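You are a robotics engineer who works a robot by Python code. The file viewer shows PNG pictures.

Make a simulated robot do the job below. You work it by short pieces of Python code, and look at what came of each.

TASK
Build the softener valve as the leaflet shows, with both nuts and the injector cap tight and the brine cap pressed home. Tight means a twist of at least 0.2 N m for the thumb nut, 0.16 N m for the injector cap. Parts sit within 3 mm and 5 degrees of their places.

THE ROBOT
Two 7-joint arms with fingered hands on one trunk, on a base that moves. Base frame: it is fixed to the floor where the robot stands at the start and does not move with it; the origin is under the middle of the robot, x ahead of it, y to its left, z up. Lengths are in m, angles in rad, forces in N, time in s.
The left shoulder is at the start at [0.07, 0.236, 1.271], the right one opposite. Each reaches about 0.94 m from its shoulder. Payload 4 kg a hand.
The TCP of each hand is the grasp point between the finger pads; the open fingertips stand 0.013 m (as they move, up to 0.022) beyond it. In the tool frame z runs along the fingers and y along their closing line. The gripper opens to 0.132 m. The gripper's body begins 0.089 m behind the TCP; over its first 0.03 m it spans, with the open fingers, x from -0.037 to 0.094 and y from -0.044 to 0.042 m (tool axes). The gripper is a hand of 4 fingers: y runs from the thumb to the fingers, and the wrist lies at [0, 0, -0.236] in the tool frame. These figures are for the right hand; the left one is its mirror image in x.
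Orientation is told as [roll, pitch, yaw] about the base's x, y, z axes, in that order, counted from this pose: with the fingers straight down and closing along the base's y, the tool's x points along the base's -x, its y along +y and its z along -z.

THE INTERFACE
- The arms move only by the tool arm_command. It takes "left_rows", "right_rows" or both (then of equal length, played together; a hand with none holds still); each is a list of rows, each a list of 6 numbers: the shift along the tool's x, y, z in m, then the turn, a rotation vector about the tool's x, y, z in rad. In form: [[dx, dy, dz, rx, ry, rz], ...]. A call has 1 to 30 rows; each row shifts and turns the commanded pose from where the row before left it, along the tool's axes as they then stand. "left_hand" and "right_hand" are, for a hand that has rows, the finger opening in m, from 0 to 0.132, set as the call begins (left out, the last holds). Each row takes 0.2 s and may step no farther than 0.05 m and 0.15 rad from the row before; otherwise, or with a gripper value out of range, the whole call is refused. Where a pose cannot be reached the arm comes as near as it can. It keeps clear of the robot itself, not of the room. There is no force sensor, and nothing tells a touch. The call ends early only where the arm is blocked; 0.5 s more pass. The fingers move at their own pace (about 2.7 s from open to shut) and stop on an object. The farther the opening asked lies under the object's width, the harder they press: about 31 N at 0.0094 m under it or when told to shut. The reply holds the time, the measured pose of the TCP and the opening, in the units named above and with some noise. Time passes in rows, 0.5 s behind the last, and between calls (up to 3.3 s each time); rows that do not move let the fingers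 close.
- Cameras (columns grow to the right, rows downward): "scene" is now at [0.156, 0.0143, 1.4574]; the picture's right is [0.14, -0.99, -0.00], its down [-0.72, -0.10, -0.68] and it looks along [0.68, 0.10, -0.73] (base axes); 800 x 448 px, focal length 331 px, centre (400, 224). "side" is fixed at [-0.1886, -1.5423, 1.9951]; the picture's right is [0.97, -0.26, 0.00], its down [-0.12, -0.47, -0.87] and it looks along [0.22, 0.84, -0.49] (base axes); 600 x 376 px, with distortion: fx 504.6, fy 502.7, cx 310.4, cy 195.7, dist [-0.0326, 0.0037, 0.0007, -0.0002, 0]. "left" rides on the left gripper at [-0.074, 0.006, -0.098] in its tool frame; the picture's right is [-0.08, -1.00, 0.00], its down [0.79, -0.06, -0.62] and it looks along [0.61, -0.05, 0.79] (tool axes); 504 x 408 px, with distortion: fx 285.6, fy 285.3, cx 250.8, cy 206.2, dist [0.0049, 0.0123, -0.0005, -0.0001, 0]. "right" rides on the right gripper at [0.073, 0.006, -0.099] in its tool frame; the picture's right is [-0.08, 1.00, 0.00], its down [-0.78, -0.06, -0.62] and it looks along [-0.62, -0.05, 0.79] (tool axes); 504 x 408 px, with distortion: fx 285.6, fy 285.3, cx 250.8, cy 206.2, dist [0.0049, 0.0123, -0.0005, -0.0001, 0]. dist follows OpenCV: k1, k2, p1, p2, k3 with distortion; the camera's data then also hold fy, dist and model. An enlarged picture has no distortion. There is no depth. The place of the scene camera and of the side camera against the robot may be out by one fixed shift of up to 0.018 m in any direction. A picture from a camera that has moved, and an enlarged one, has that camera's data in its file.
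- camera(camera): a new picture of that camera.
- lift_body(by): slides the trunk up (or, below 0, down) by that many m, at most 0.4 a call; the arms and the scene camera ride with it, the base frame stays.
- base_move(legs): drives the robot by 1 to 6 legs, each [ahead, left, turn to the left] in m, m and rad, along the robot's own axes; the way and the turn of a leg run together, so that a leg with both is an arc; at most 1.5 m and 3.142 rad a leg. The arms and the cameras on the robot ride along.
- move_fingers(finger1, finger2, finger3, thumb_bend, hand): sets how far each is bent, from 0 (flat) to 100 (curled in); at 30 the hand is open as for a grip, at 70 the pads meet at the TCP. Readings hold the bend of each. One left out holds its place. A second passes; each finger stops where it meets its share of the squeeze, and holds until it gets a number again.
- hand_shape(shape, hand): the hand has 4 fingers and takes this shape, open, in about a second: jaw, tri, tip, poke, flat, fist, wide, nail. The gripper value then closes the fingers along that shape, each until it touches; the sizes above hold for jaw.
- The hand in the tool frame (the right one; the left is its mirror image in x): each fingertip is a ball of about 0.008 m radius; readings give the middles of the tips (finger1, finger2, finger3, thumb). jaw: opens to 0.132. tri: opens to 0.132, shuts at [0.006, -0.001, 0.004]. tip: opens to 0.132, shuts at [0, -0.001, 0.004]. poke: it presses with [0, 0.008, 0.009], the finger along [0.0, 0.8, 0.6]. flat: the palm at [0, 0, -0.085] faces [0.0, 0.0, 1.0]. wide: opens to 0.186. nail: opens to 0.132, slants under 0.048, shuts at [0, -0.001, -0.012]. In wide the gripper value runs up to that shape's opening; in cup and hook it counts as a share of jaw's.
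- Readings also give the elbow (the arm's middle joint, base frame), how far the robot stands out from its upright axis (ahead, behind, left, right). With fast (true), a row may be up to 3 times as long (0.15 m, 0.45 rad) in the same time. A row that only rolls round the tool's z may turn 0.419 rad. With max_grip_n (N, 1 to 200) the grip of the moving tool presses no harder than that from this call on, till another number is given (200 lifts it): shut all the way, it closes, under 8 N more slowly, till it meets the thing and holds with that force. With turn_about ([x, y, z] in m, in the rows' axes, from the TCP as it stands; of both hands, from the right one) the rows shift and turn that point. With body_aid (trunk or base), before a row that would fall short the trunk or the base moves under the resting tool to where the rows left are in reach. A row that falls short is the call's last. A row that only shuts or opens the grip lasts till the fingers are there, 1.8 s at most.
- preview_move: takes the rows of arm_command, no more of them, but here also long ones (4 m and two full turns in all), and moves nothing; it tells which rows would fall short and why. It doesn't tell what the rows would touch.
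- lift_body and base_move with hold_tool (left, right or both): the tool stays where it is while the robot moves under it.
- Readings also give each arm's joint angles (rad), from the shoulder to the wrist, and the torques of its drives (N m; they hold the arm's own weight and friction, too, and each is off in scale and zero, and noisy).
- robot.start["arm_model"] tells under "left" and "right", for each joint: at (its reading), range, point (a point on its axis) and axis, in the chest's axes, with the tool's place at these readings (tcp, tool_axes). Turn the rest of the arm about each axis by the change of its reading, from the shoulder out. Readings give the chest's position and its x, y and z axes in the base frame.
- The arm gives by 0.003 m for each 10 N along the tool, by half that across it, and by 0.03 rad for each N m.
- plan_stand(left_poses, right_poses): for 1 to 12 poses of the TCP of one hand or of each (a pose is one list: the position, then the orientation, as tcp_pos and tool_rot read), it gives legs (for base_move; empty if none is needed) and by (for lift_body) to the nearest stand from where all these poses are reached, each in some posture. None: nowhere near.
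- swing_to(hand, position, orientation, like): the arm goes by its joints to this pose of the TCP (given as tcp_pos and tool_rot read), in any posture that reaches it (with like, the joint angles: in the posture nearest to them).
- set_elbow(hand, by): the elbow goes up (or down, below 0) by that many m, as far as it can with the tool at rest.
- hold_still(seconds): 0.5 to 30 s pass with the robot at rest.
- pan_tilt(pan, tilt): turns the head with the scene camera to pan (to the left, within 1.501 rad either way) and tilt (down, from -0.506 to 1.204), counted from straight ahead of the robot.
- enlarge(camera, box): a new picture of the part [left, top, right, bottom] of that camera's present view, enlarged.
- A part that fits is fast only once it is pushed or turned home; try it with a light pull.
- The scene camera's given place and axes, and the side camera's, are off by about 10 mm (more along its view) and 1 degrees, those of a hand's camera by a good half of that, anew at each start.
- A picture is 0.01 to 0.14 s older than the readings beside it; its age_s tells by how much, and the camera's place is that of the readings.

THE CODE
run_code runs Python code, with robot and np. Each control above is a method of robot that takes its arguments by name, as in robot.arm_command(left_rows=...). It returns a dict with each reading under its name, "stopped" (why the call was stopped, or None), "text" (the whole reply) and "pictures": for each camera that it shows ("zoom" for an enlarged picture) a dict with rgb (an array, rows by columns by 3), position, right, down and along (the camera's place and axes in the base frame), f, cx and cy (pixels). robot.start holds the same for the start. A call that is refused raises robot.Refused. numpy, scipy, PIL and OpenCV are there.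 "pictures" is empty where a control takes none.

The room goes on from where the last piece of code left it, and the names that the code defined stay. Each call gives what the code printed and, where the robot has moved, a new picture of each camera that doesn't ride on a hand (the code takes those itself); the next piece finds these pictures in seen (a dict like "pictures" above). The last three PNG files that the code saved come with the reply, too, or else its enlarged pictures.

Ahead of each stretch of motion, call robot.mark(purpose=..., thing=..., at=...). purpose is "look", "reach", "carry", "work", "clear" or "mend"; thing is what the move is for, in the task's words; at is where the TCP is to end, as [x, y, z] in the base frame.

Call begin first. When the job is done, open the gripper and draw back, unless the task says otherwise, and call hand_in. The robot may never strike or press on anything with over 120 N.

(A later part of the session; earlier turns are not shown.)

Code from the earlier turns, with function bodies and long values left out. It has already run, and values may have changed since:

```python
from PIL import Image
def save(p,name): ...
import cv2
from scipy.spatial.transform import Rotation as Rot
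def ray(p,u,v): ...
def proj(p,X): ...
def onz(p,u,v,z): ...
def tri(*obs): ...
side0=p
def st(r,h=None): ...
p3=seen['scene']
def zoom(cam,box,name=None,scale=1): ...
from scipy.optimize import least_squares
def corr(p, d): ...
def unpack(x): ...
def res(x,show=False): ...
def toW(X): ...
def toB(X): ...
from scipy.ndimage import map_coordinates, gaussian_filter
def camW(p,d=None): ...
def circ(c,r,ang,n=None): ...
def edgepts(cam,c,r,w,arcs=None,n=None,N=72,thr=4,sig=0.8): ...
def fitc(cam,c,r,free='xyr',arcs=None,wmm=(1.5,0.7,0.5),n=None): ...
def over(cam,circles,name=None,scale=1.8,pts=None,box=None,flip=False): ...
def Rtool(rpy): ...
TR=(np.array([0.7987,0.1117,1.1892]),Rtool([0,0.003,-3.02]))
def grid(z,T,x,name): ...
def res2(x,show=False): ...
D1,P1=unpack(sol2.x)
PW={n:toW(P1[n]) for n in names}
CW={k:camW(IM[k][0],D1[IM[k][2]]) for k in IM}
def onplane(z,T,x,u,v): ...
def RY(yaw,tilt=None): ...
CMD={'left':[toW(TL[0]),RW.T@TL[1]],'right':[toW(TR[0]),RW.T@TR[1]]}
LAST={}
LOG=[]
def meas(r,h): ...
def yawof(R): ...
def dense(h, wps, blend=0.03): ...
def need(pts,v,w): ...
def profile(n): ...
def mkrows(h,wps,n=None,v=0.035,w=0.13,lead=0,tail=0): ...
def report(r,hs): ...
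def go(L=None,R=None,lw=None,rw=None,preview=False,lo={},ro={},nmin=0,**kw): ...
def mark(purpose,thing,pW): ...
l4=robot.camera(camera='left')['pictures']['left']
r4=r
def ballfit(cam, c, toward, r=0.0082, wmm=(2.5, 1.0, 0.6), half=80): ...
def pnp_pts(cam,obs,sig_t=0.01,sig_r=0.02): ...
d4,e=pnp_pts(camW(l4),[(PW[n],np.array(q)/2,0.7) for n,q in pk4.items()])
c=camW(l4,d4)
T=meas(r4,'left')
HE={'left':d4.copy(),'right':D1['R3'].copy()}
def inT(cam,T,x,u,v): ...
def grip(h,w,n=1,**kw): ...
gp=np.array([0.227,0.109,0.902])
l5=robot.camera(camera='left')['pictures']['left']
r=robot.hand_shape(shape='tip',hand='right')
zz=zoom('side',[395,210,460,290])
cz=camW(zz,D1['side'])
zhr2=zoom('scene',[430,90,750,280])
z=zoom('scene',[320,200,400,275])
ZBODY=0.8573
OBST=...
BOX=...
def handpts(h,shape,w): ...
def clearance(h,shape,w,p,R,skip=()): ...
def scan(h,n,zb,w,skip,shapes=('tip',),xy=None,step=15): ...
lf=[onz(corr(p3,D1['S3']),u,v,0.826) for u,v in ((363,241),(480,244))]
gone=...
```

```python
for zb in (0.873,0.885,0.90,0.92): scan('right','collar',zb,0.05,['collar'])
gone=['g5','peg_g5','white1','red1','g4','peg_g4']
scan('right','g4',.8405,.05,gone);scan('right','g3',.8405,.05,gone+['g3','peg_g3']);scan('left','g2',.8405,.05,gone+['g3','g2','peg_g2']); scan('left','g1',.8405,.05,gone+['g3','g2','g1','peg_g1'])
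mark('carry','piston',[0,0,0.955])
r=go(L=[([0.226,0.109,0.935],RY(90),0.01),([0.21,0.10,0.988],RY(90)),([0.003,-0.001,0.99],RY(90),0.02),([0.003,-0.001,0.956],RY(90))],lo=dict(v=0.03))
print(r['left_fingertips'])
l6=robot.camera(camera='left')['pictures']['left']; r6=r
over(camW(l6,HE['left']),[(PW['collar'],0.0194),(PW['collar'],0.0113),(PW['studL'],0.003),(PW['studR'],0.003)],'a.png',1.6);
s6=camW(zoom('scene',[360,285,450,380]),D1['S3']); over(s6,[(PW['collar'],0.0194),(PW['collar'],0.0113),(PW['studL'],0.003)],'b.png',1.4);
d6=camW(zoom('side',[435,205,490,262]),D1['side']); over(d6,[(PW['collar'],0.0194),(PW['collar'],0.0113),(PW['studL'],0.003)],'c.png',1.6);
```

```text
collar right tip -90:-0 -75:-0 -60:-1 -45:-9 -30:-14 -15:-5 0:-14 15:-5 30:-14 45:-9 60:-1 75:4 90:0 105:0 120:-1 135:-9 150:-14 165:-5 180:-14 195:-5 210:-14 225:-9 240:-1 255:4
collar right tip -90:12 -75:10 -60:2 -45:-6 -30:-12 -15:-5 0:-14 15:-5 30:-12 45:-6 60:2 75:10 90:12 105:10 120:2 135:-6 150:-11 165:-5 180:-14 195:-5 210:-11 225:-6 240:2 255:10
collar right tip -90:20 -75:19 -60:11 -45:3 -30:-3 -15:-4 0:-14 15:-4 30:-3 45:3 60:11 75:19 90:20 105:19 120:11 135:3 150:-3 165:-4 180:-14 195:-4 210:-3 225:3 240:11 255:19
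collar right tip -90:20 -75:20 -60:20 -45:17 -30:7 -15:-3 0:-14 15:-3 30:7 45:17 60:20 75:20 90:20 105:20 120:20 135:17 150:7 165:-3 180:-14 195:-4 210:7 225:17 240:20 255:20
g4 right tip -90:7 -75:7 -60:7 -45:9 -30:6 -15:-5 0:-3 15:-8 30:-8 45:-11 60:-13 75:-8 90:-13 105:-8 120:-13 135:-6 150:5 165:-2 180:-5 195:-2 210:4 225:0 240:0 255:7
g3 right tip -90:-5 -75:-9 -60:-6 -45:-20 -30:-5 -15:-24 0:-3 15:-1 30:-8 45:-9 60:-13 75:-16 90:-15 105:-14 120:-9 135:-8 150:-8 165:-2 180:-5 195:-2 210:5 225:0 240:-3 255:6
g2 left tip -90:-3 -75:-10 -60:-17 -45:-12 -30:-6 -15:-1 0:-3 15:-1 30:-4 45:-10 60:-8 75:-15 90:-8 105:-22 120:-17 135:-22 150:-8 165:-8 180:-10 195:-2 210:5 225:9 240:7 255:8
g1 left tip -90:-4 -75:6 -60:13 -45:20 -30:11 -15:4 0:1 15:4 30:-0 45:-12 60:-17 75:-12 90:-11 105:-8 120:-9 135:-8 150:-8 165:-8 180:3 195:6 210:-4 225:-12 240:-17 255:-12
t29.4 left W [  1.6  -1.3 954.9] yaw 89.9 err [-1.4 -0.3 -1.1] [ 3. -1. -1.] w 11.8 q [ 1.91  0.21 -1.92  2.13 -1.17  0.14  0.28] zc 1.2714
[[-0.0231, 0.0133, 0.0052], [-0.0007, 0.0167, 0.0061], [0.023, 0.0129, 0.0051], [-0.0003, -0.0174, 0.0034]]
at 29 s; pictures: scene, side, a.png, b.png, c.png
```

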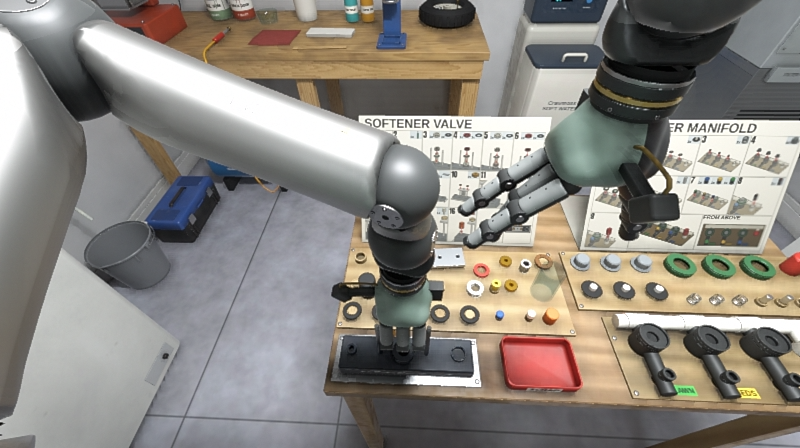

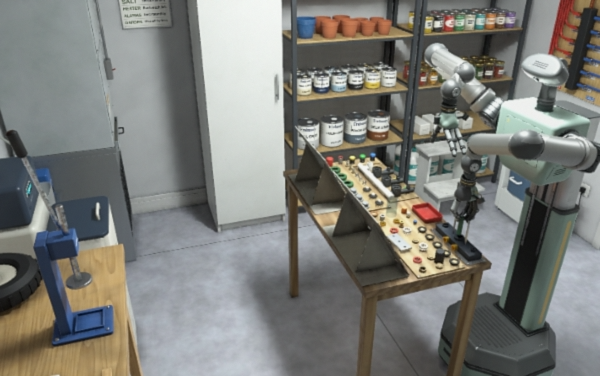

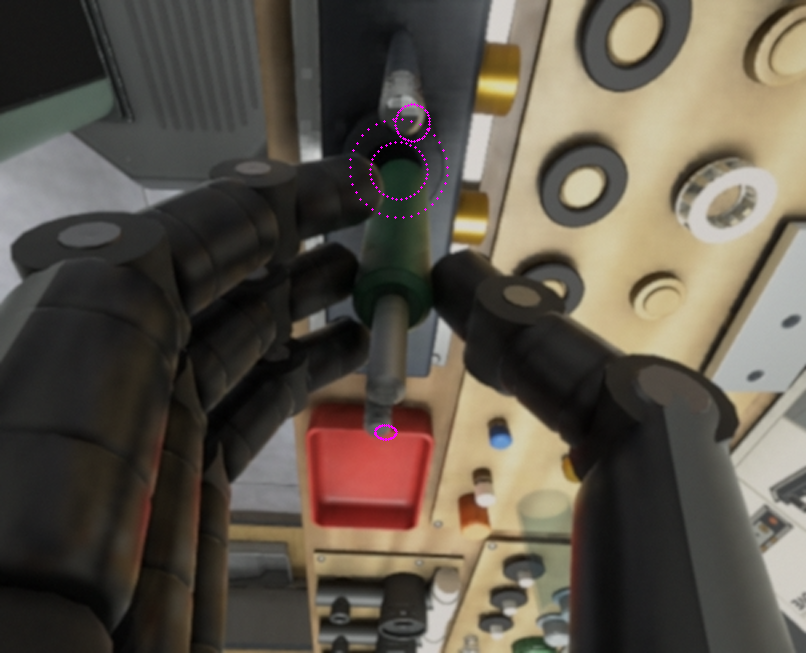

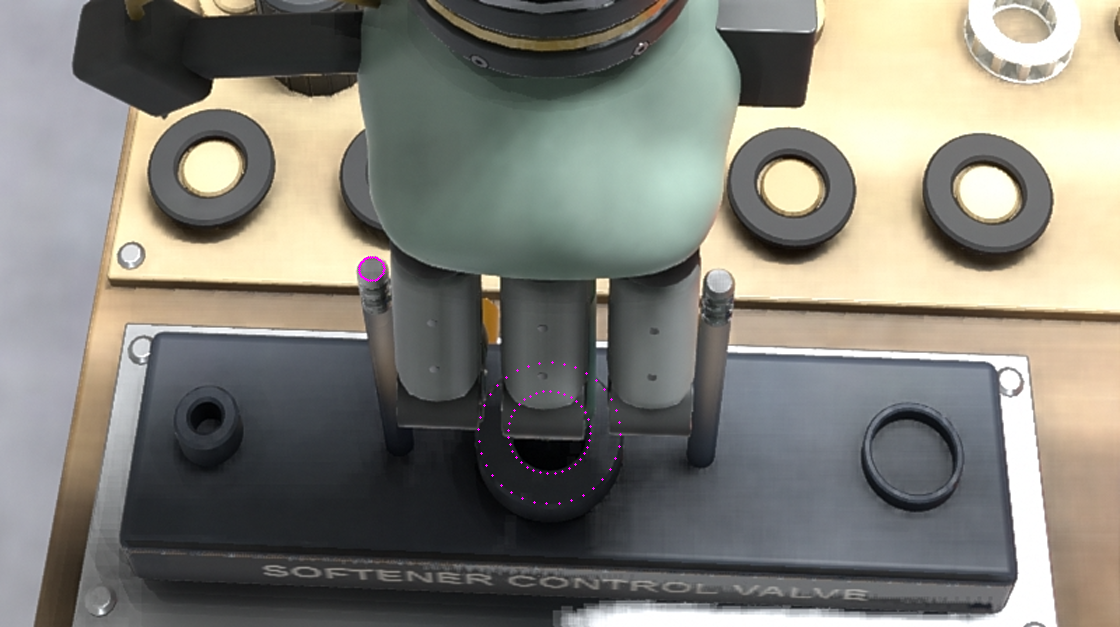

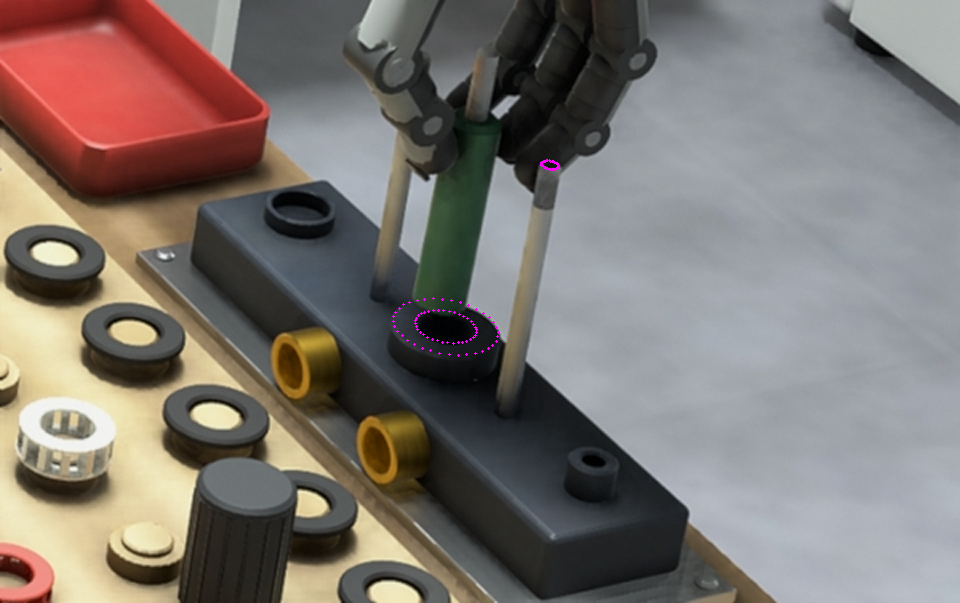

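```python
# landmark circles, refitted in the first scene pictures
LM={}
def addlm(key,n,r_,z=None,views=('zb3','zc3','zd3','ze3'),arcs=None,w=(1.0,0.6,0.4)):
    c=PW[n].copy()
    if z is not None: c[2]=z
    best=None
    for k in views:
        v,e,E=fitc(CW[k],c,r_,arcs=arcs,wmm=w)
        if e is not None and (best is None or len(E)>best[2]): best=(v,e,len(E))
    if best: LM[key]=(best[0][:3],best[0][3]); return key+' '+str((best[0]*1000).round(1))+' %.2f %d'%best[1:]
    return key+' none'
print('; '.join(addlm(*a) for a in [('collar_o','collar',.0194),('collar_i','collar',.0113),('studL','studL',.003),('studR','studR',.003),('boss_o','boss',.009),('iring','iring',.0128),
 ('red1_o','red1',.018),('red1_i','red1',.0104),('red2_o','red2',.018),('red2_i','red2',.0104),('white1_o','white1',.018),('white1_i','white1',.0104),('white2_o','white2',.018),('white2_i','white2',.0104),
 ('h1','h1',.0049),('h2','h2',.0049),('h3','h3',.0049),('nut1_i','nut1',.0048),('nut2_i','nut2',.0048),('yellow_i','yellow',.0038),('screen_i','screen',.0072),('ocap_o','ocap',.0115),('blue_o','blue',.006),
 ('e2','e2',.009),('e3','e3',.009),('g1p','g1',.0085),('g2p','g2',.0085),('g3p','g3',.0085),('g4p','g4',.0085),('g5p','g5',.0085),('brownp','brown',.0085),('sA','sA',.004),('sB','sB',.004),('sC','sC',.004),('b1','b1',.004),('b3','b3',.004),('b4','b4',.004)]))
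LM['e1']=(PW['e1'].copy(),LM['e2'][1])
def handmask(cam,h,r):
    T=meas(r,h); sh='jaw' if r[h+'_shape']=='jaw' else 'tip'; H=handpts(h,sh,max(r[h+'_grip_width'],0.004))[:60]
    X=H[:,:3]@T[1].T+T[0]; dep=(X-cam['position'])@cam['along']; m=np.zeros(cam['rgb'].shape[:2],np.uint8)
    c2={k:v for k,v in cam.items() if k!='dist'}
    for (u,v),d_,rr in zip(proj(c2,X),dep,H[:,3]):
        if d_>0.02 and abs(u)<3000 and abs(v)<3000: cv2.circle(m,(int(u),int(v)),int(cam['f']*(rr+0.002)/d_),1,-1)
    return m
def locate(p,h,r,skip=(),verbose=True,d0=None,rh=None):
    cam=camW(p,HE[h] if d0 is None else d0); base=cam; m=handmask(cam,h,r); H,Wd=m.shape; d=np.zeros(6)
    for it,w in enumerate(((2.0,1.0,0.8),(1.0,0.7))):
        obs=[];used=[]
        for k,(c,rr) in LM.items():
            if any(k.startswith(s) for s in skip): continue
            dep=(c-cam['position'])@cam['along']
            if dep<0.04: continue
            uv=proj(cam,circ(c,rr*1.1,np.linspace(0,6.28,12)))
            if uv.min()<4 or uv[:,0].max()>Wd-4 or uv[:,1].max()>H-4: continue
            if m[uv[:,1].astype(int),uv[:,0].astype(int)].mean()>0.1: continue
            if cam['f']*rr/dep<3.5: continue
            v,e,E=fitc(cam,c,rr,wmm=w); pxmm=cam['f']/dep/1000
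            if e is None or len(E)<50 or e*pxmm>0.3 or abs(v[3]-rr)*1000*pxmm>1.2: continue
            obs.append((c,proj(cam,v[:3])[0],np.hypot(0.2,0.15*pxmm))); used.append(k)
        if len(obs)<3: print('few landmarks',used); return cam,d
        d,e=pnp_pts(base,obs,0.001,0.004); sm=cam.get('_sm'); cam=corr(base,d); cam['_sm']=sm
    if verbose: print('locate',h,'d',(d*1000).round(1),'n',len(used),'res',np.abs(e).mean().round(2),[k for k,x in zip(used,np.abs(e).reshape(-1,2).max(1)) if x>3] )
    return cam,d
def same(cam,p,z):
    # give the enlarged picture z the corrected pose of cam
    q={k:v for k,v in z.items() if k!='_sm'}
    for k in ('position','right','down','along'): q[k]=cam[k]
    return q
def zoomat(name,cam,full,X,half,h=None):
    u,v=proj(cam,X)[0]; dep=(np.array(X)-cam['position'])@cam['along']; s=cam['f']*half/dep; H,Wd=full['rgb'].shape[:2]
    a=Wd/H; box=[max(0,u-s*a),max(0,v-s),min(Wd,u+s*a),min(H,v+s)]
    return same(cam,full,zoom(name,box))
SIDE=camW(side0,D1['side'])
def edge_at(cam,uv,nr,w,thr=3,pol=0):
    if '_sm' not in cam or cam['_sm'] is None: cam['_sm']=gaussian_filter(cam['rgb'].astype(float),(0.8,0.8,0))
    im=cam['_sm']; s=np.arange(-w-1,w+1.01,0.25); q=uv+s[:,None]*nr; t_=np.array([-nr[1],nr[0]])
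    if q.min()<3 or q[:,0].max()>im.shape[1]-3 or q[:,1].max()>im.shape[0]-3: return None
    pr=sum(np.stack([map_coordinates(im[...,k],[(q+o*t_)[:,1]-.5,(q+o*t_)[:,0]-.5],order=1) for k in range(3)],1) for o in (-1.5,0,1.5))/3
    g=np.linalg.norm(pr[4:]-pr[:-4],axis=1); ss=s[2:-2]; i=np.argmax(g*np.exp(-0.5*(ss/(1.2*w))**2))
    if g[i]<thr or i<2 or i>len(g)-3: return None
    lo=max(0,i-3);hi=min(len(g),i+4); ww=g[lo:hi]-g[lo:hi].min()+1e-9
    return uv+nr*(ss[lo:hi]@ww/ww.sum())
def featpts(cam,x,ft,eps=0):
    # x = origin (3), tilt (2: axis = (a,b,1)); ft = ('c',h,r,arcs) or ('s',h0,h1,r[,sides])
    n=np.array([x[3],x[4],1.]); n/=np.linalg.norm(n); o=x[:3]
    if ft[0]=='c':
        c=o+n*ft[1]; a0=np.arctan2(cam['position'][1]-c[1],cam['position'][0]-c[0]); rel=np.arange(-180,180,6.)
        if len(ft)>3 and ft[3] is not None: rel=np.array([a for a in rel if any((a-lo)%360<=(hi-lo) for lo,hi in ft[3])])
        return circ(c,ft[2],a0+np.radians(rel)+eps,n)
    out=[]
    for sg in (ft[4] if len(ft)>4 else (1,-1)):
        for hh in np.linspace(ft[1],ft[2],14)+eps*0.01:
            c=o+n*hh; v=cam['position']-c; v-=n*(v@n); D=np.linalg.norm(v); v/=D; ca=ft[3]/D
            out.append(c+ft[3]*(v*ca+sg*np.cross(n,v)*np.sqrt(1-ca*ca)))
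    return np.array(out)
def fitpart(views,x0,sig=(3,3,1,80,80),wmm=(2,1,0.6,0.5),name=None,verbose=True,sc=1.0):
    x=np.array(x0,float); x0=x.copy(); sig=np.array(sig)/1000
    for wm in wmm:
        data=[]
        for cam,fts in views:
            pxmm=cam['f']/np.dot(x[:3]-cam['position'],cam['along'])/1000
            for ft in fts:
                uv=proj(cam,featpts(cam,x,ft)); t=proj(cam,featpts(cam,x,ft,1e-2))-uv; t/=np.linalg.norm(t,axis=1)[:,None]; nr=np.c_[t[:,1],-t[:,0]]
                E=[edge_at(cam,a,b,max(1.5,wm*pxmm)) for a,b in zip(uv,nr)]; ok=np.array([e is not None for e in E])
                if 'mask' in cam: ok&=np.array([e is not None and not cam['mask'][int(e[1]),int(e[0])] for e in E])
                if ok.sum()>2: data.append((cam,ft,ok,np.array([e for e,k in zip(E,ok) if k]),nr[ok],pxmm))
        def rs(x): return [((proj(c,featpts(c,x,ft))[ok]-E)*nr).sum(1)/pm for c,ft,ok,E,nr,pm in data]
        def f(x):
            e=np.concatenate(rs(x))/max(0.15,wm/4); e=np.sign(e)*np.sqrt(np.log1p(e*e))
            return np.r_[e*0.5,(x-x0)/sig]
        s=least_squares(f,x,x_scale=1e-3); x=s.x
    if verbose:
        cov=np.linalg.inv(s.jac.T@s.jac)
        print('fit',(x*1000).round(2),'sd',(np.sqrt(np.diag(cov))*1000).round(2),'res',[(round(float(np.median(e)),2),round(float(np.median(np.abs(e))),2),len(e)) for e in rs(x)])
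    if name: showfit(views,x,name,sc)
    return x
def showfit(views,x,name,sc=1.0,extra=()):
    ims=[]
    for cam,fts in views:
        s=sc*460/cam['rgb'].shape[0]; im=cv2.resize(cam['rgb'],None,fx=s,fy=s,interpolation=cv2.INTER_CUBIC)
        for ft in fts:
            for u,v in proj(cam,featpts(cam,x,ft))[::2]*s:
                if 0<u<im.shape[1] and 0<v<im.shape[0]: cv2.circle(im,(int(u),int(v)),1,(255,0,255),-1)
        for c,rr in extra:
            for u,v in proj(cam,circ(c,rr,np.linspace(0,6.283,30)))*s:
                if 0<u<im.shape[1] and 0<v<im.shape[0]: cv2.circle(im,(int(u),int(v)),1,(0,255,255),-1)
        w=im.shape[1]; k=int(560*sc)
        if w>k: im=im[:,(w-k)//2:(w-k)//2+k]
        ims.append(im[:int(460*sc)-1])
    Image.fromarray(np.concatenate(ims,1)).save(name)
cl,dl=locate(l6,'left',r6)
c4,_=locate(l4,'left',r4)
pr=robot.camera(camera='right')['pictures']['right']; cr,dr=locate(pr,'right',LAST)
zl=zoomat('left',cl,l6,[0,0,0.94],0.05); zr=zoomat('right',cr,pr,[0,0,0.92],0.06)
Lp=0.0815
views=[(d6,[('s',0.002,0.045,.0098),('s',.084,.105,.004)]),(zl,[('s',0.003,0.05,.0098),('s',.086,.105,.004),('c',0.0005,.0096,[(-70,70)])]),(zr,[('s',0.003,0.045,.0098),('c',0.0005,.0096,[(-70,70)])])]
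xp=fitpart(views,[0.003,-0.001,0.8825,-0.02,0,][:5],sig=(4,4,1.0,80,80),wmm=(3,2,1,0.6),name='a.png')
```

```text
collar_o [ -0.    0.  869.   19.4] 0.02 72; collar_i [  0.    0.1 869.   11.3] 0.03 72; studL [ -0.1  41.9 966.3   3. ] 0.02 72; studR [ -0.2 -41.9 966.1   3. ] 0.02 72; boss_o [  0.2  94.7 870.2   9. ] 0.03 67; iring [ -0.3 -99.2 863.9  12.6] 0.13 72; red1_o [214.2  47.1 838.   18. ] 0.04 72; red1_i [214.2  47.  838.   10.5] 0.05 72; red2_o [ 202.  -169.8  838.    18. ] 0.04 72; red2_i [ 202.1 -169.8  838.    10.4] 0.06 72; white1_o [155.4 -11.2 852.4  18.1] 0.05 72; white1_i [155.3 -11.2 852.4  10.3] 0.04 72; white2_o [ 151.7 -149.1  843.4   18.2] 0.07 72; white2_i [ 151.6 -149.2  843.4   10.3] 0.08 72; h1 [225.5 -33.9 845.2   4.9] 0.03 72; h2 [229.1 -75.7 845.2   4.9] 0.06 72; h3 [ 232.6 -117.3  845.2    4.8] 0.07 72; nut1_i [ 161.6 -227.9  842.8    4.8] 0.03 72; nut2_i [ 226.3 -227.4  842.9    4.8] 0.05 72; yellow_i [ 155.6 -192.2  856.     3.9] 0.04 72; screen_i [ 210.5 -266.9  854.3    7.2] 0.03 72; ocap_o [  88.9 -292.5  857.1   12.4] 0.05 70; blue_o [  90.6 -192.   847.1    6.3] 0.14 64; e2 [155.6  49.  840.7   9.2] 0.08 72; e3 [155.3 -71.4 840.4   9. ] 0.06 72; g1p [ 90.6 109.6 840.9   8.7] 0.06 72; g2p [ 90.4  49.3 840.8   8.7] 0.06 72; g3p [ 90.4 -11.2 840.8   8.8] 0.05 72; g4p [ 90.2 -71.4 840.8   8.7] 0.06 72; g5p [  90.1 -131.9  840.9    8.8] 0.06 72; brownp [ 227.8 -313.3  840.8    8.8] 0.06 72; sA [ 64.9 132.3 830.8   4.5] 0.11 72; sB [256.  132.4 830.9   4.3] 0.04 67; sC [ 254.9 -333.3  830.8    4.3] 0.08 72; b1 [-35.5 124.7 827.9   4.4] 0.06 72; b3 [  36.  -134.1  827.8    4.7] 0.09 68; b4 [ -36.  -134.4  827.8    4.4] 0.05 72
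locate left d [1.1 1.6 1.7 3.9 7.8 2.5] n 7 res 1.0 ['blue_o']
locate left d [ 0.2  0.9  0.2  5.7 -1.1 -1. ] n 12 res 0.85 ['g1p']
locate right d [ 1.6 -0.  -0.   3.1 -1.6 -2.2] n 20 res 0.82 ['e2']
fit [  3.34  -2.56 879.26 -27.94  -0.75] sd [0.08 0.08 0.22 0.97 1.7 ] res [(0.22, 0.24, 28), (-0.03, 0.17, 27), (0.07, 0.12, 22), (-0.06, 0.14, 27), (0.12, 0.18, 23), (0.42, 0.42, 17), (0.04, 0.04, 23)]
at 29 s; pictures: a.png
```

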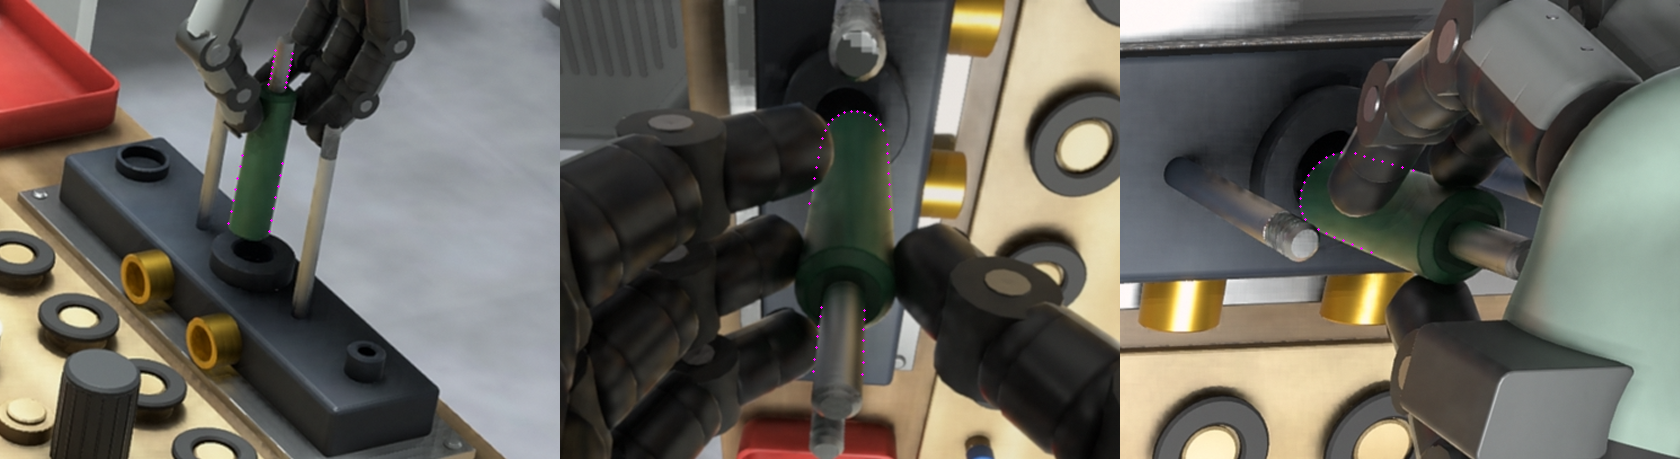

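```python
def aligned(h,x,tgt,level=True,yaw=0):
    # commanded pose that puts the part's origin at tgt with its axis upright
    n=np.array([x[3],x[4],1.]); n/=np.linalg.norm(n); Rc=Rot.from_rotvec(np.cross(n,[0,0,1]) if level else np.zeros(3)).as_matrix()
    Rc=Rot.from_euler('z',yaw).as_matrix()@Rc
    p,R=CMD[h]; return np.array(tgt,float)+Rc@(p-x[:3]),Rc@R
a1=aligned('left',xp,[0,0,0.875]); a2=aligned('left',xp,[0,0,ZBODY-0.001])
mark('carry','piston',a2[0])
r=go(L=[(*a1,0.001),a2],lo=dict(v=0.006))
print(r['left_fingertips'],r['left_joint torques'])
d7=camW(zoom('side',[435,205,490,262]),D1['side'])
pr=robot.camera(camera='right')['pictures']['right']; cr,dr=locate(pr,'right',LAST); zr=zoomat('right',cr,pr,[0,0,0.91],0.06)
views=[(d7,[('s',0.016,0.05,.0098),('s',.084,.105,.004)]),(zr,[('s',0.016,0.045,.0098),('c',0.0805,.0098,[(-70,70)])])]
xp2=fitpart(views,[0,0,ZBODY,0,0],sig=(2,2,3,40,40),name='a.png')
```

```text
t31.3 left W [  1.3   2.5 933.3] yaw 90.0 err [-0.5  0.9  0.3] [ 6. -3. -0.] w 14.0 q [ 1.88  0.21 -1.96  2.11 -1.14  0.12  0.25] zc 1.2694
[[-0.0224, 0.0137, 0.0054], [0.0002, 0.0138, 0.0051], [0.0234, 0.0144, 0.0057], [-0.0001, -0.0156, 0.0036]] [14.47, 2.02, 8.74, -1.91, -0.11, 0.0, 0.14]
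locate right d [ 1.2 -0.  -0.1  3.1 -1.2 -1.5] n 19 res 0.8 ['e2']
fit [  0.33  -1.1  858.38 -23.26  -9.57] sd [ 1.11  1.36  1.3  13.44 16.55] res [(-0.58, 0.58, 10), (-0.1, 0.41, 13), (-0.05, 0.16, 6)]
at 31 s; pictures: scene, side, a.png
```

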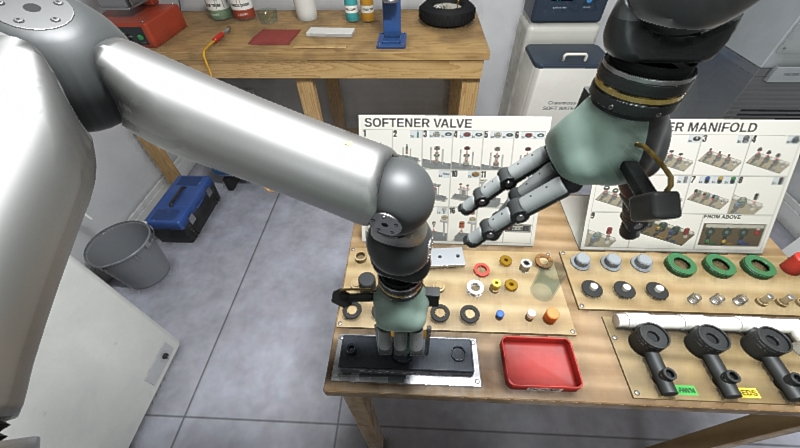

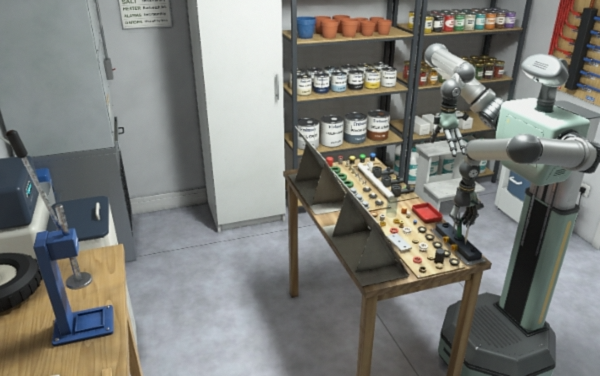

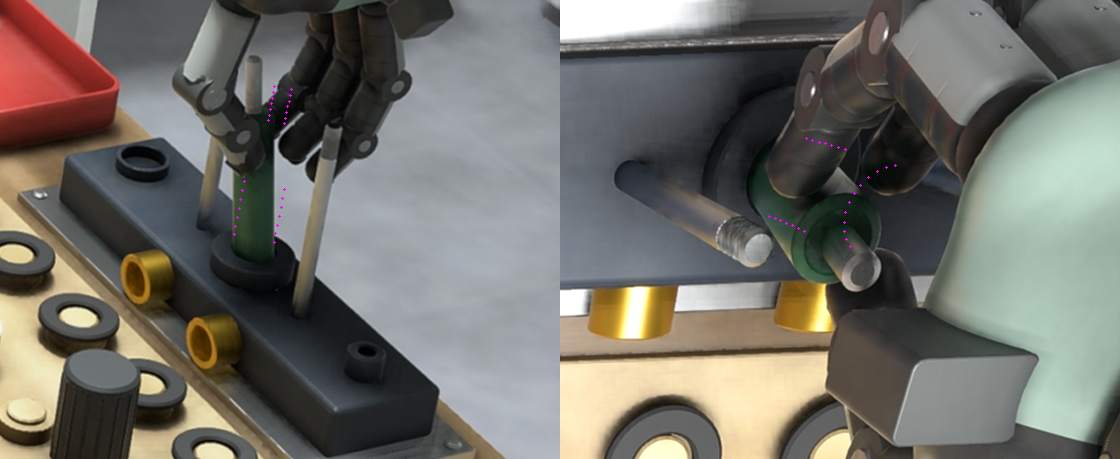

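```python
l7=robot.camera(camera='left')['pictures']['left']; cl,dl=locate(l7,'left',LAST)
X,e=tri((d7,254/460*d7['rgb'].shape[0]+(d7['rgb'].shape[1]-560/460*d7['rgb'].shape[0])/2,59/460*d7['rgb'].shape[0]),(zr,(861-560)/460*408+(504-560/460*408)/2,270/460*408)); print('stem top',X*1000,e)
n=X-np.array([0,0,0.864]); n/=n[2]
zl=zoomat('left',cl,l7,[0,-0.005,0.92],0.05)
views=[(d7,[('s',0.016,0.045,.0098),('s',.088,.105,.004)]),(zr,[('s',0.016,0.045,.0098),('c',0.0805,.0098,[(-70,70)]),('c',0.111,.003)]),(zl,[('s',0.016,0.045,.0098),('s',.088,.105,.004)])]
xp2=fitpart(views,[*(X-n/np.linalg.norm(n)*0.111),n[0],n[1]],sig=(2,2,3,40,40),name='a.png')
over(cl,[(PW['collar'],0.0194),(PW['collar'],0.0113),(PW['studL'],0.003),(PW['studR'],0.003)],'b.png',1.6);
```

```text
locate left d [0.8 0.6 1.1 6.7 6.7 2.4] n 7 res 1.31 ['blue_o']
stem top [  4.4327 -19.0804 970.1684] [0.0001, 0.0001]
fit [  -0.24    0.35  861.53   46.14 -168.69] sd [0.08 0.15 0.33 0.99 1.87] res [(0.09, 0.22, 28), (-0.18, 0.42, 28), (0.13, 0.16, 19), (0.3, 0.3, 13), (0.06, 0.18, 52), (-0.03, 0.04, 25), (-0.01, 0.04, 23)]
at 31 s; pictures: a.png, b.png
```

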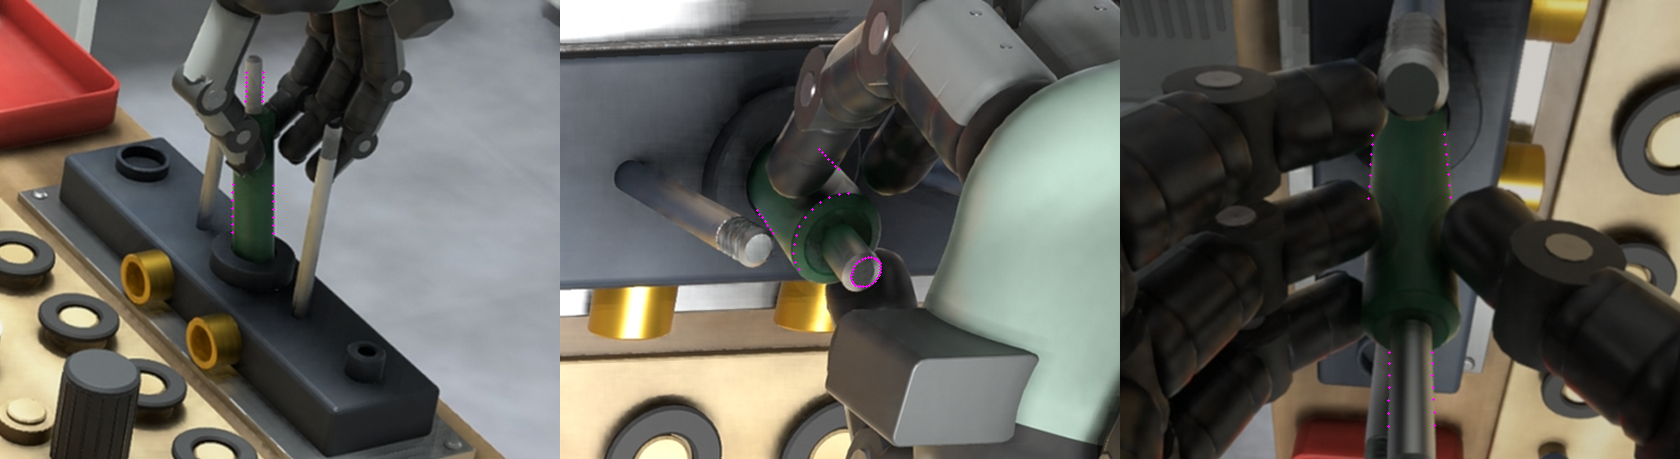

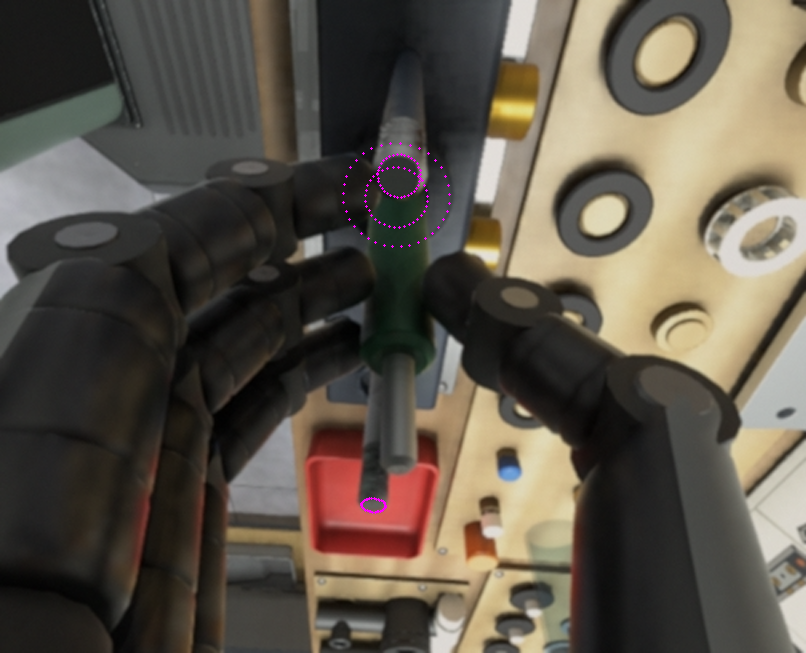

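```python
mark('clear','piston',CMD['left'][0])
r=grip('left',0.036,n=4)
def pistoncheck(name='a.png',x0=None):
    d7=camW(zoom('side',[435,205,490,262]),D1['side'])
    pr=robot.camera(camera='right')['pictures']['right']; cr,dr=locate(pr,'right',LAST); zr=zoomat('right',cr,pr,[0,0,0.91],0.06)
    views=[(d7,[('s',0.016,0.045,.0098),('s',.088,.105,.004)]),(zr,[('s',0.016,0.045,.0098),('c',0.0805,.0098,[(-70,70)]),('c',0.111,.003)])]
    return fitpart(views,x0 or [0,0,0.859,0,0],sig=(2,2,3,40,40),wmm=(3,2,1,.6),name=name)
xp3=pistoncheck()
```

```text
t32.8 left W [  0.4   3.  932. ] yaw 90.0 err [-1.4  1.4 -1. ] [ 6. -3. -0.] w 37.2 q [ 1.88  0.21 -1.96  2.11 -1.14  0.12  0.25] zc 1.2694
  tips [[-23.9, 26.0, 5.3], [0.3, 26.6, 5.1], [22.8, 25.0, 5.3], [0.2, -27.7, 2.6]] [59.0, 59.0, 59.0, 59.0]
locate right d [ 1.   0.2 -0.2  3.5 -0.8 -1.3] n 19 res 0.84 ['e2']
fit [  2.71  -0.74 856.37 -16.3   15.93] sd [0.26 0.48 0.96 3.39 7.18] res [(-0.01, 0.45, 19), (0.14, 0.5, 14), (0.02, 0.12, 14), (0.2, 0.39, 7), (0.0, 0.13, 32)]
at 33 s; pictures: scene, side, a.png
```

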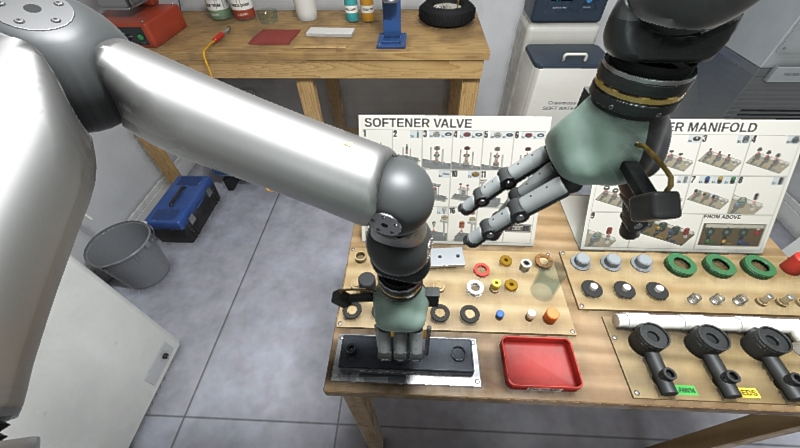

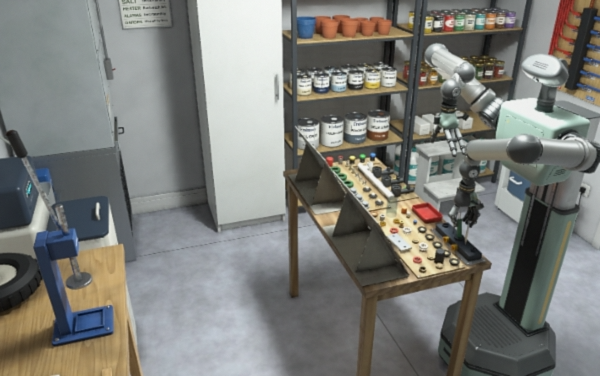

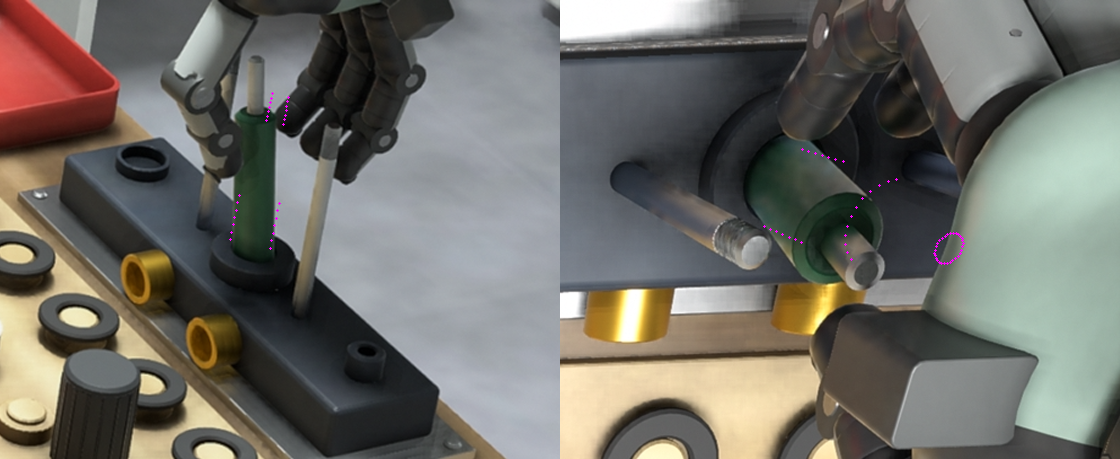

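```python
xp3=pistoncheck(name=None,x0=list(xp2))
OFF={'left':np.array([-0.0011,0.0009,0.0]),'right':np.zeros(3)}
def pinch(h,c,yaw):
    # command that puts the middle of the two tips at c
    R=RY(yaw); return np.array(c,float)-R@np.array([0,-0.0007,0.0046])-OFF[h],R
zg=0.929; c=xp3[:3]+np.array([xp3[3],xp3[4],1])*(zg-xp3[2]); print(c)
g=pinch('left',c,90)
mark('mend','piston',g[0])
r=robot.hand_shape(shape='tip',hand='left')
r=go(L=[g],lw=0.026,lo=dict(v=0.004),nmin=9)
print(r['left_fingertips'])
l8=robot.camera(camera='left')['pictures']['left']; cl,dl=locate(l8,'left',r); r8=r
T=meas(r,'left'); over(cl,[(T[0]+T[1]@np.array(r['left_fingertips'][i]),0.0082,cl['position']-T[0]) for i in (1,3)]+[(c,0.0098)],'b.png',1.6);
xp3=pistoncheck(x0=list(xp3))
```

```text
locate right d [ 1.1  0.1 -0.2  3.4 -0.8 -1.3] n 19 res 0.83 ['e2']
fit [  -2.32   -1.65  860.99   63.3  -140.03] sd [0.25 0.48 1.63 3.71 4.63] res [(-0.13, 0.2, 28), (-0.01, 0.14, 28), (-0.08, 0.1, 28), (0.14, 0.17, 22), (0.01, 0.11, 53)]
[ 0.002  -0.0112  0.929 ]
t36.0 left W [  2.5 -12.3 934.9] yaw 90.0 err [ 0.1 -0.3  1.3] [-3. -2. -0.] w 27.1 q [ 1.88  0.17 -1.95  2.1  -1.14  0.1   0.28] zc 1.2694
[[-0.0232, 0.1021, -0.0119], [0.0003, 0.0192, 0.005], [0.023, 0.1026, -0.0117], [-0.0003, -0.0254, 0.0031]]
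locate left d [0.3 2.7 2.5 7.2 7.1 4.1] n 7 res 1.55 ['blue_o', 'b3', 'b4']
locate right d [ 1.5 -0.4 -0.1  2.2 -1.2 -2.5] n 18 res 0.99 ['red2_o', 'e2']
fit [  -0.78   -0.52  863.77   36.5  -167.59] sd [0.22 0.45 1.81 3.96 5.24] res [(-0.04, 0.06, 28), (0.08, 0.12, 28), (0.01, 0.02, 15), (-0.02, 0.03, 23), (-0.01, 0.14, 33)]
at 36 s; pictures: scene, side, b.png, a.png
```

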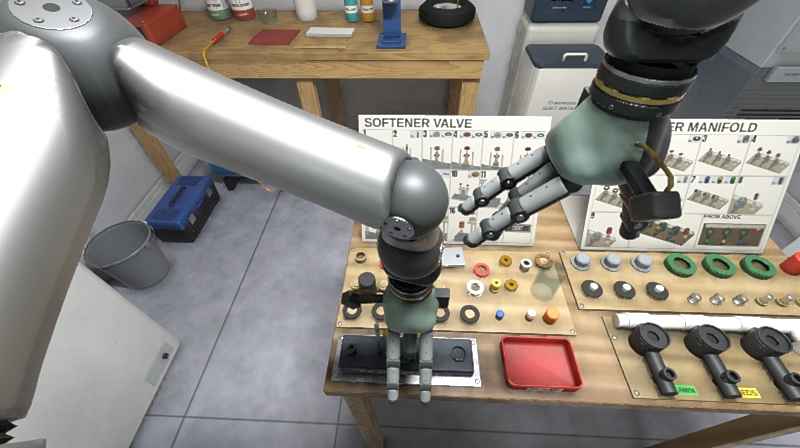

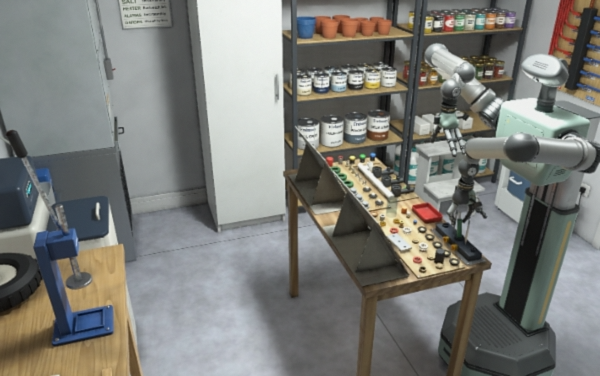

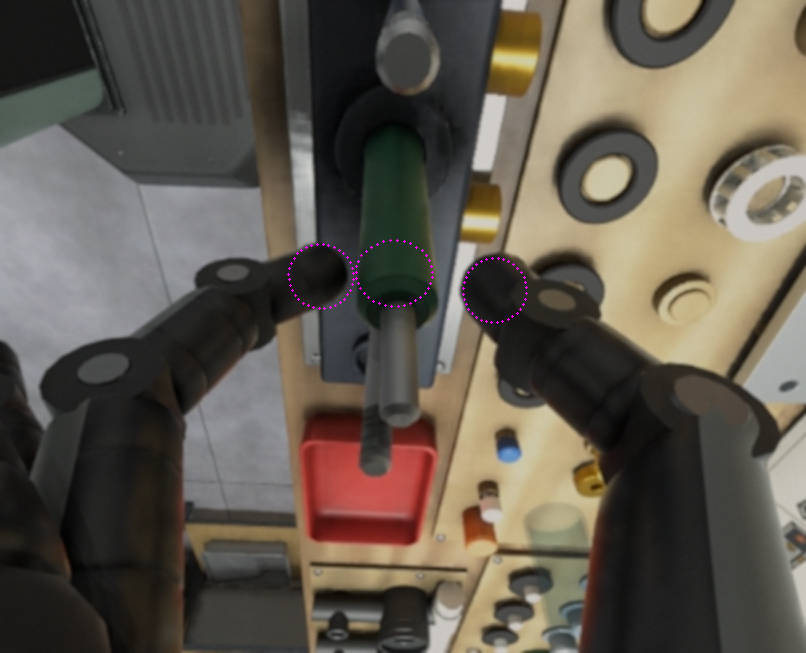

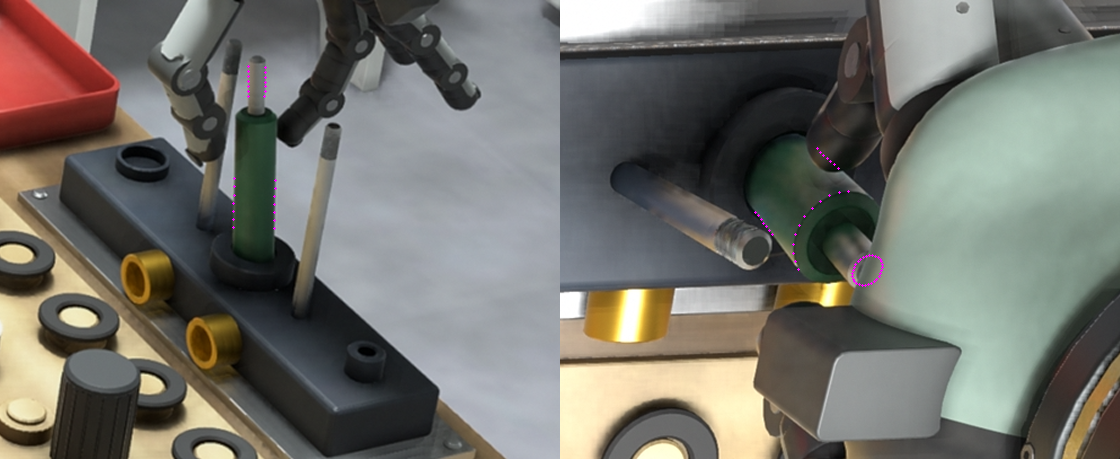

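```python
r=grip('left',0.0155,n=3)
p,R=CMD['left']
r=go(L=[(p+[-0.0022,0.0116,0.0],R)],lo=dict(v=0.004))
print(r['left_fingertips'])
xp4=pistoncheck(x0=[0,0,0.861,0,0])
l9=robot.camera(camera='left')['pictures']['left']; cl,dl=locate(l9,'left',r); r9=r
T=meas(r,'left'); over(cl,[(T[0]+T[1]@np.array(r['left_fingertips'][i]),0.0082,cl['position']-T[0]) for i in (1,3)]+[([0,0,0.929],0.0098)],'b.png',1.3);
```

```text
t37.4 left W [  2.5 -12.3 934.9] yaw 90.0 err [ 0.1 -0.3  1.3] [-3. -2. -0.] w 15.6 q [ 1.88  0.17 -1.95  2.1  -1.14  0.1   0.28] zc 1.2694
  tips [[-23.2, 102.1, -11.9], [-0.1, 14.3, 4.5], [22.5, 100.8, -10.5], [0.0, -17.3, 2.4]] [1.0, 67.0, 2.0, 65.0]
t38.7 left W [ -1.7  -0.9 934.4] yaw 90.0 err [-1.9 -0.4  0.8] [-3. -2. -0.] w 15.3 q [ 1.88  0.2  -1.96  2.13 -1.14  0.09  0.27] zc 1.2694
[[-0.0232, 0.1021, -0.0119], [-0.0004, 0.0143, 0.005], [0.0225, 0.1008, -0.0105], [-0.0006, -0.0175, 0.0041]]
locate right d [ 1.1 -0.1 -0.   3.  -0.9 -1.4] n 19 res 0.87 ['e2']
fit [ -0.16   1.4  862.11  -4.   -16.49] sd [0.23 0.46 0.91 3.25 6.23] res [(0.35, 0.37, 17), (-0.03, 0.1, 11), (0.05, 0.2, 24), (-0.04, 0.44, 11), (0.02, 0.13, 20)]
locate left d [0.6 0.9 0.2 3.1 4.3 1.9] n 10 res 1.92 ['iring', 'white1_i', 'ocap_o', 'blue_o', 'e3']
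at 39 s; pictures: scene, side, a.png, b.png
```

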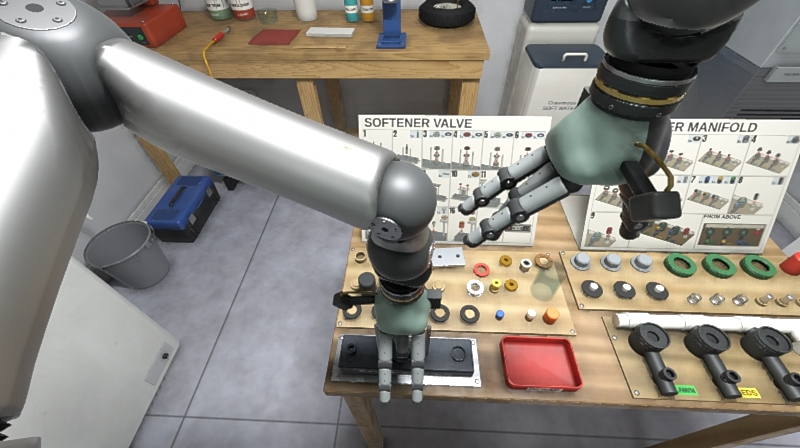

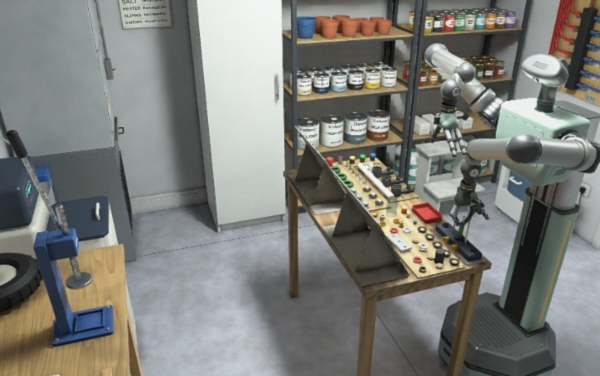

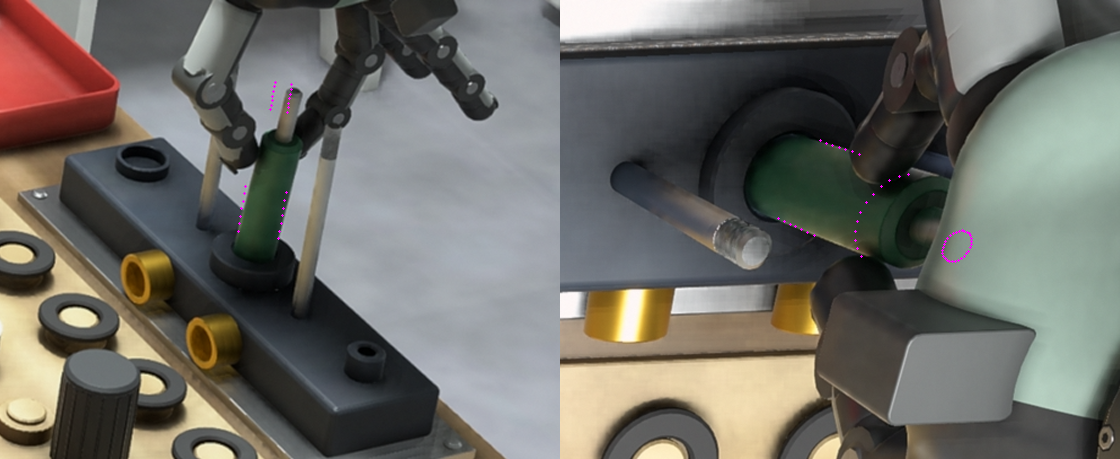

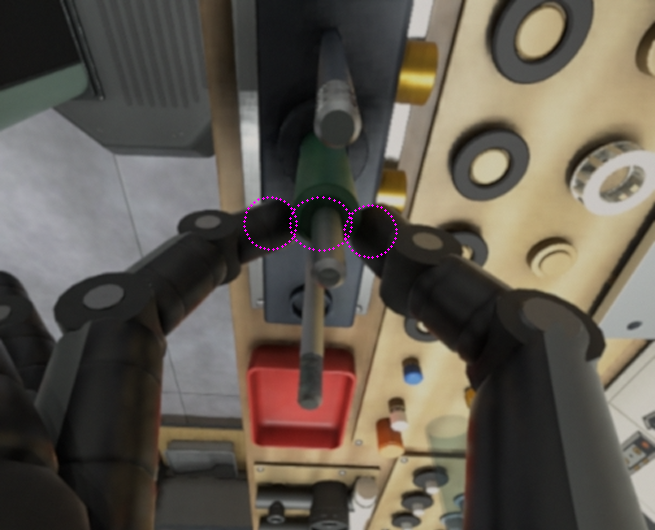

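```python
d9=camW(zoom('side',[445,200,485,255]),D1['side']); zl=zoomat('left',cl,l9,[0,0.003,0.93],0.04)
print(d9['rgb'].shape)
X,e=tri((cl,329/1.3,273/1.3),(d6,(294+86)/460*377,92/460*377)); print('stem top',X*1000,e)
n=X-np.array([0,0,0.864]); n/=n[2]
pr=robot.camera(camera='right')['pictures']['right']; cr,dr=locate(pr,'right',LAST); zr=zoomat('right',cr,pr,[0,0,0.91],0.05)
views=[(d9,[('s',0.016,0.065,.0098),('s',.088,.105,.004),('c',0.111,.003)]),(zr,[('s',0.016,0.045,.0098),('c',0.0805,.0098,[(-70,70)])]),(zl,[('s',0.016,0.06,.0098),('s',.088,.105,.004),('c',0.111,.003)])]
xp5=fitpart(views,[*(X-n/np.linalg.norm(n)*0.111),n[0],n[1]],sig=(2,2,3,40,40),name='a.png',sc=1.15)
tips=[T[0]+T[1]@np.array(r9['left_fingertips'][i]) for i in (1,3)]; print(tips)
over(d9,[(t,0.0082,d9['position']-t) for t in tips],'b.png',2.2,box=[100,0,500,377]);
```

```text
(377, 600, 3)
stem top [  1.3713  11.3487 967.6716] [0.0004, 0.0004]
locate right d [ 1.1 -0.1  0.2  3.  -0.8 -1.4] n 21 res 0.99 ['collar_o', 'e2', 'g2p']
fit [ -0.22  -1.2  857.76  13.07 115.94] sd [0.08 0.2  0.1  0.93 2.26] res [(0.15, 0.17, 28), (-0.05, 0.08, 28), (0.2, 0.21, 41), (0.4, 0.4, 24), (0.17, 0.17, 19), (0.03, 0.08, 26), (-0.14, 0.15, 28), (0.0, 0.13, 40)]
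[array([-0.016 , -0.0005,  0.9294]), array([ 0.0158, -0.0003,  0.9303])]
at 39 s; pictures: a.png, b.png
```

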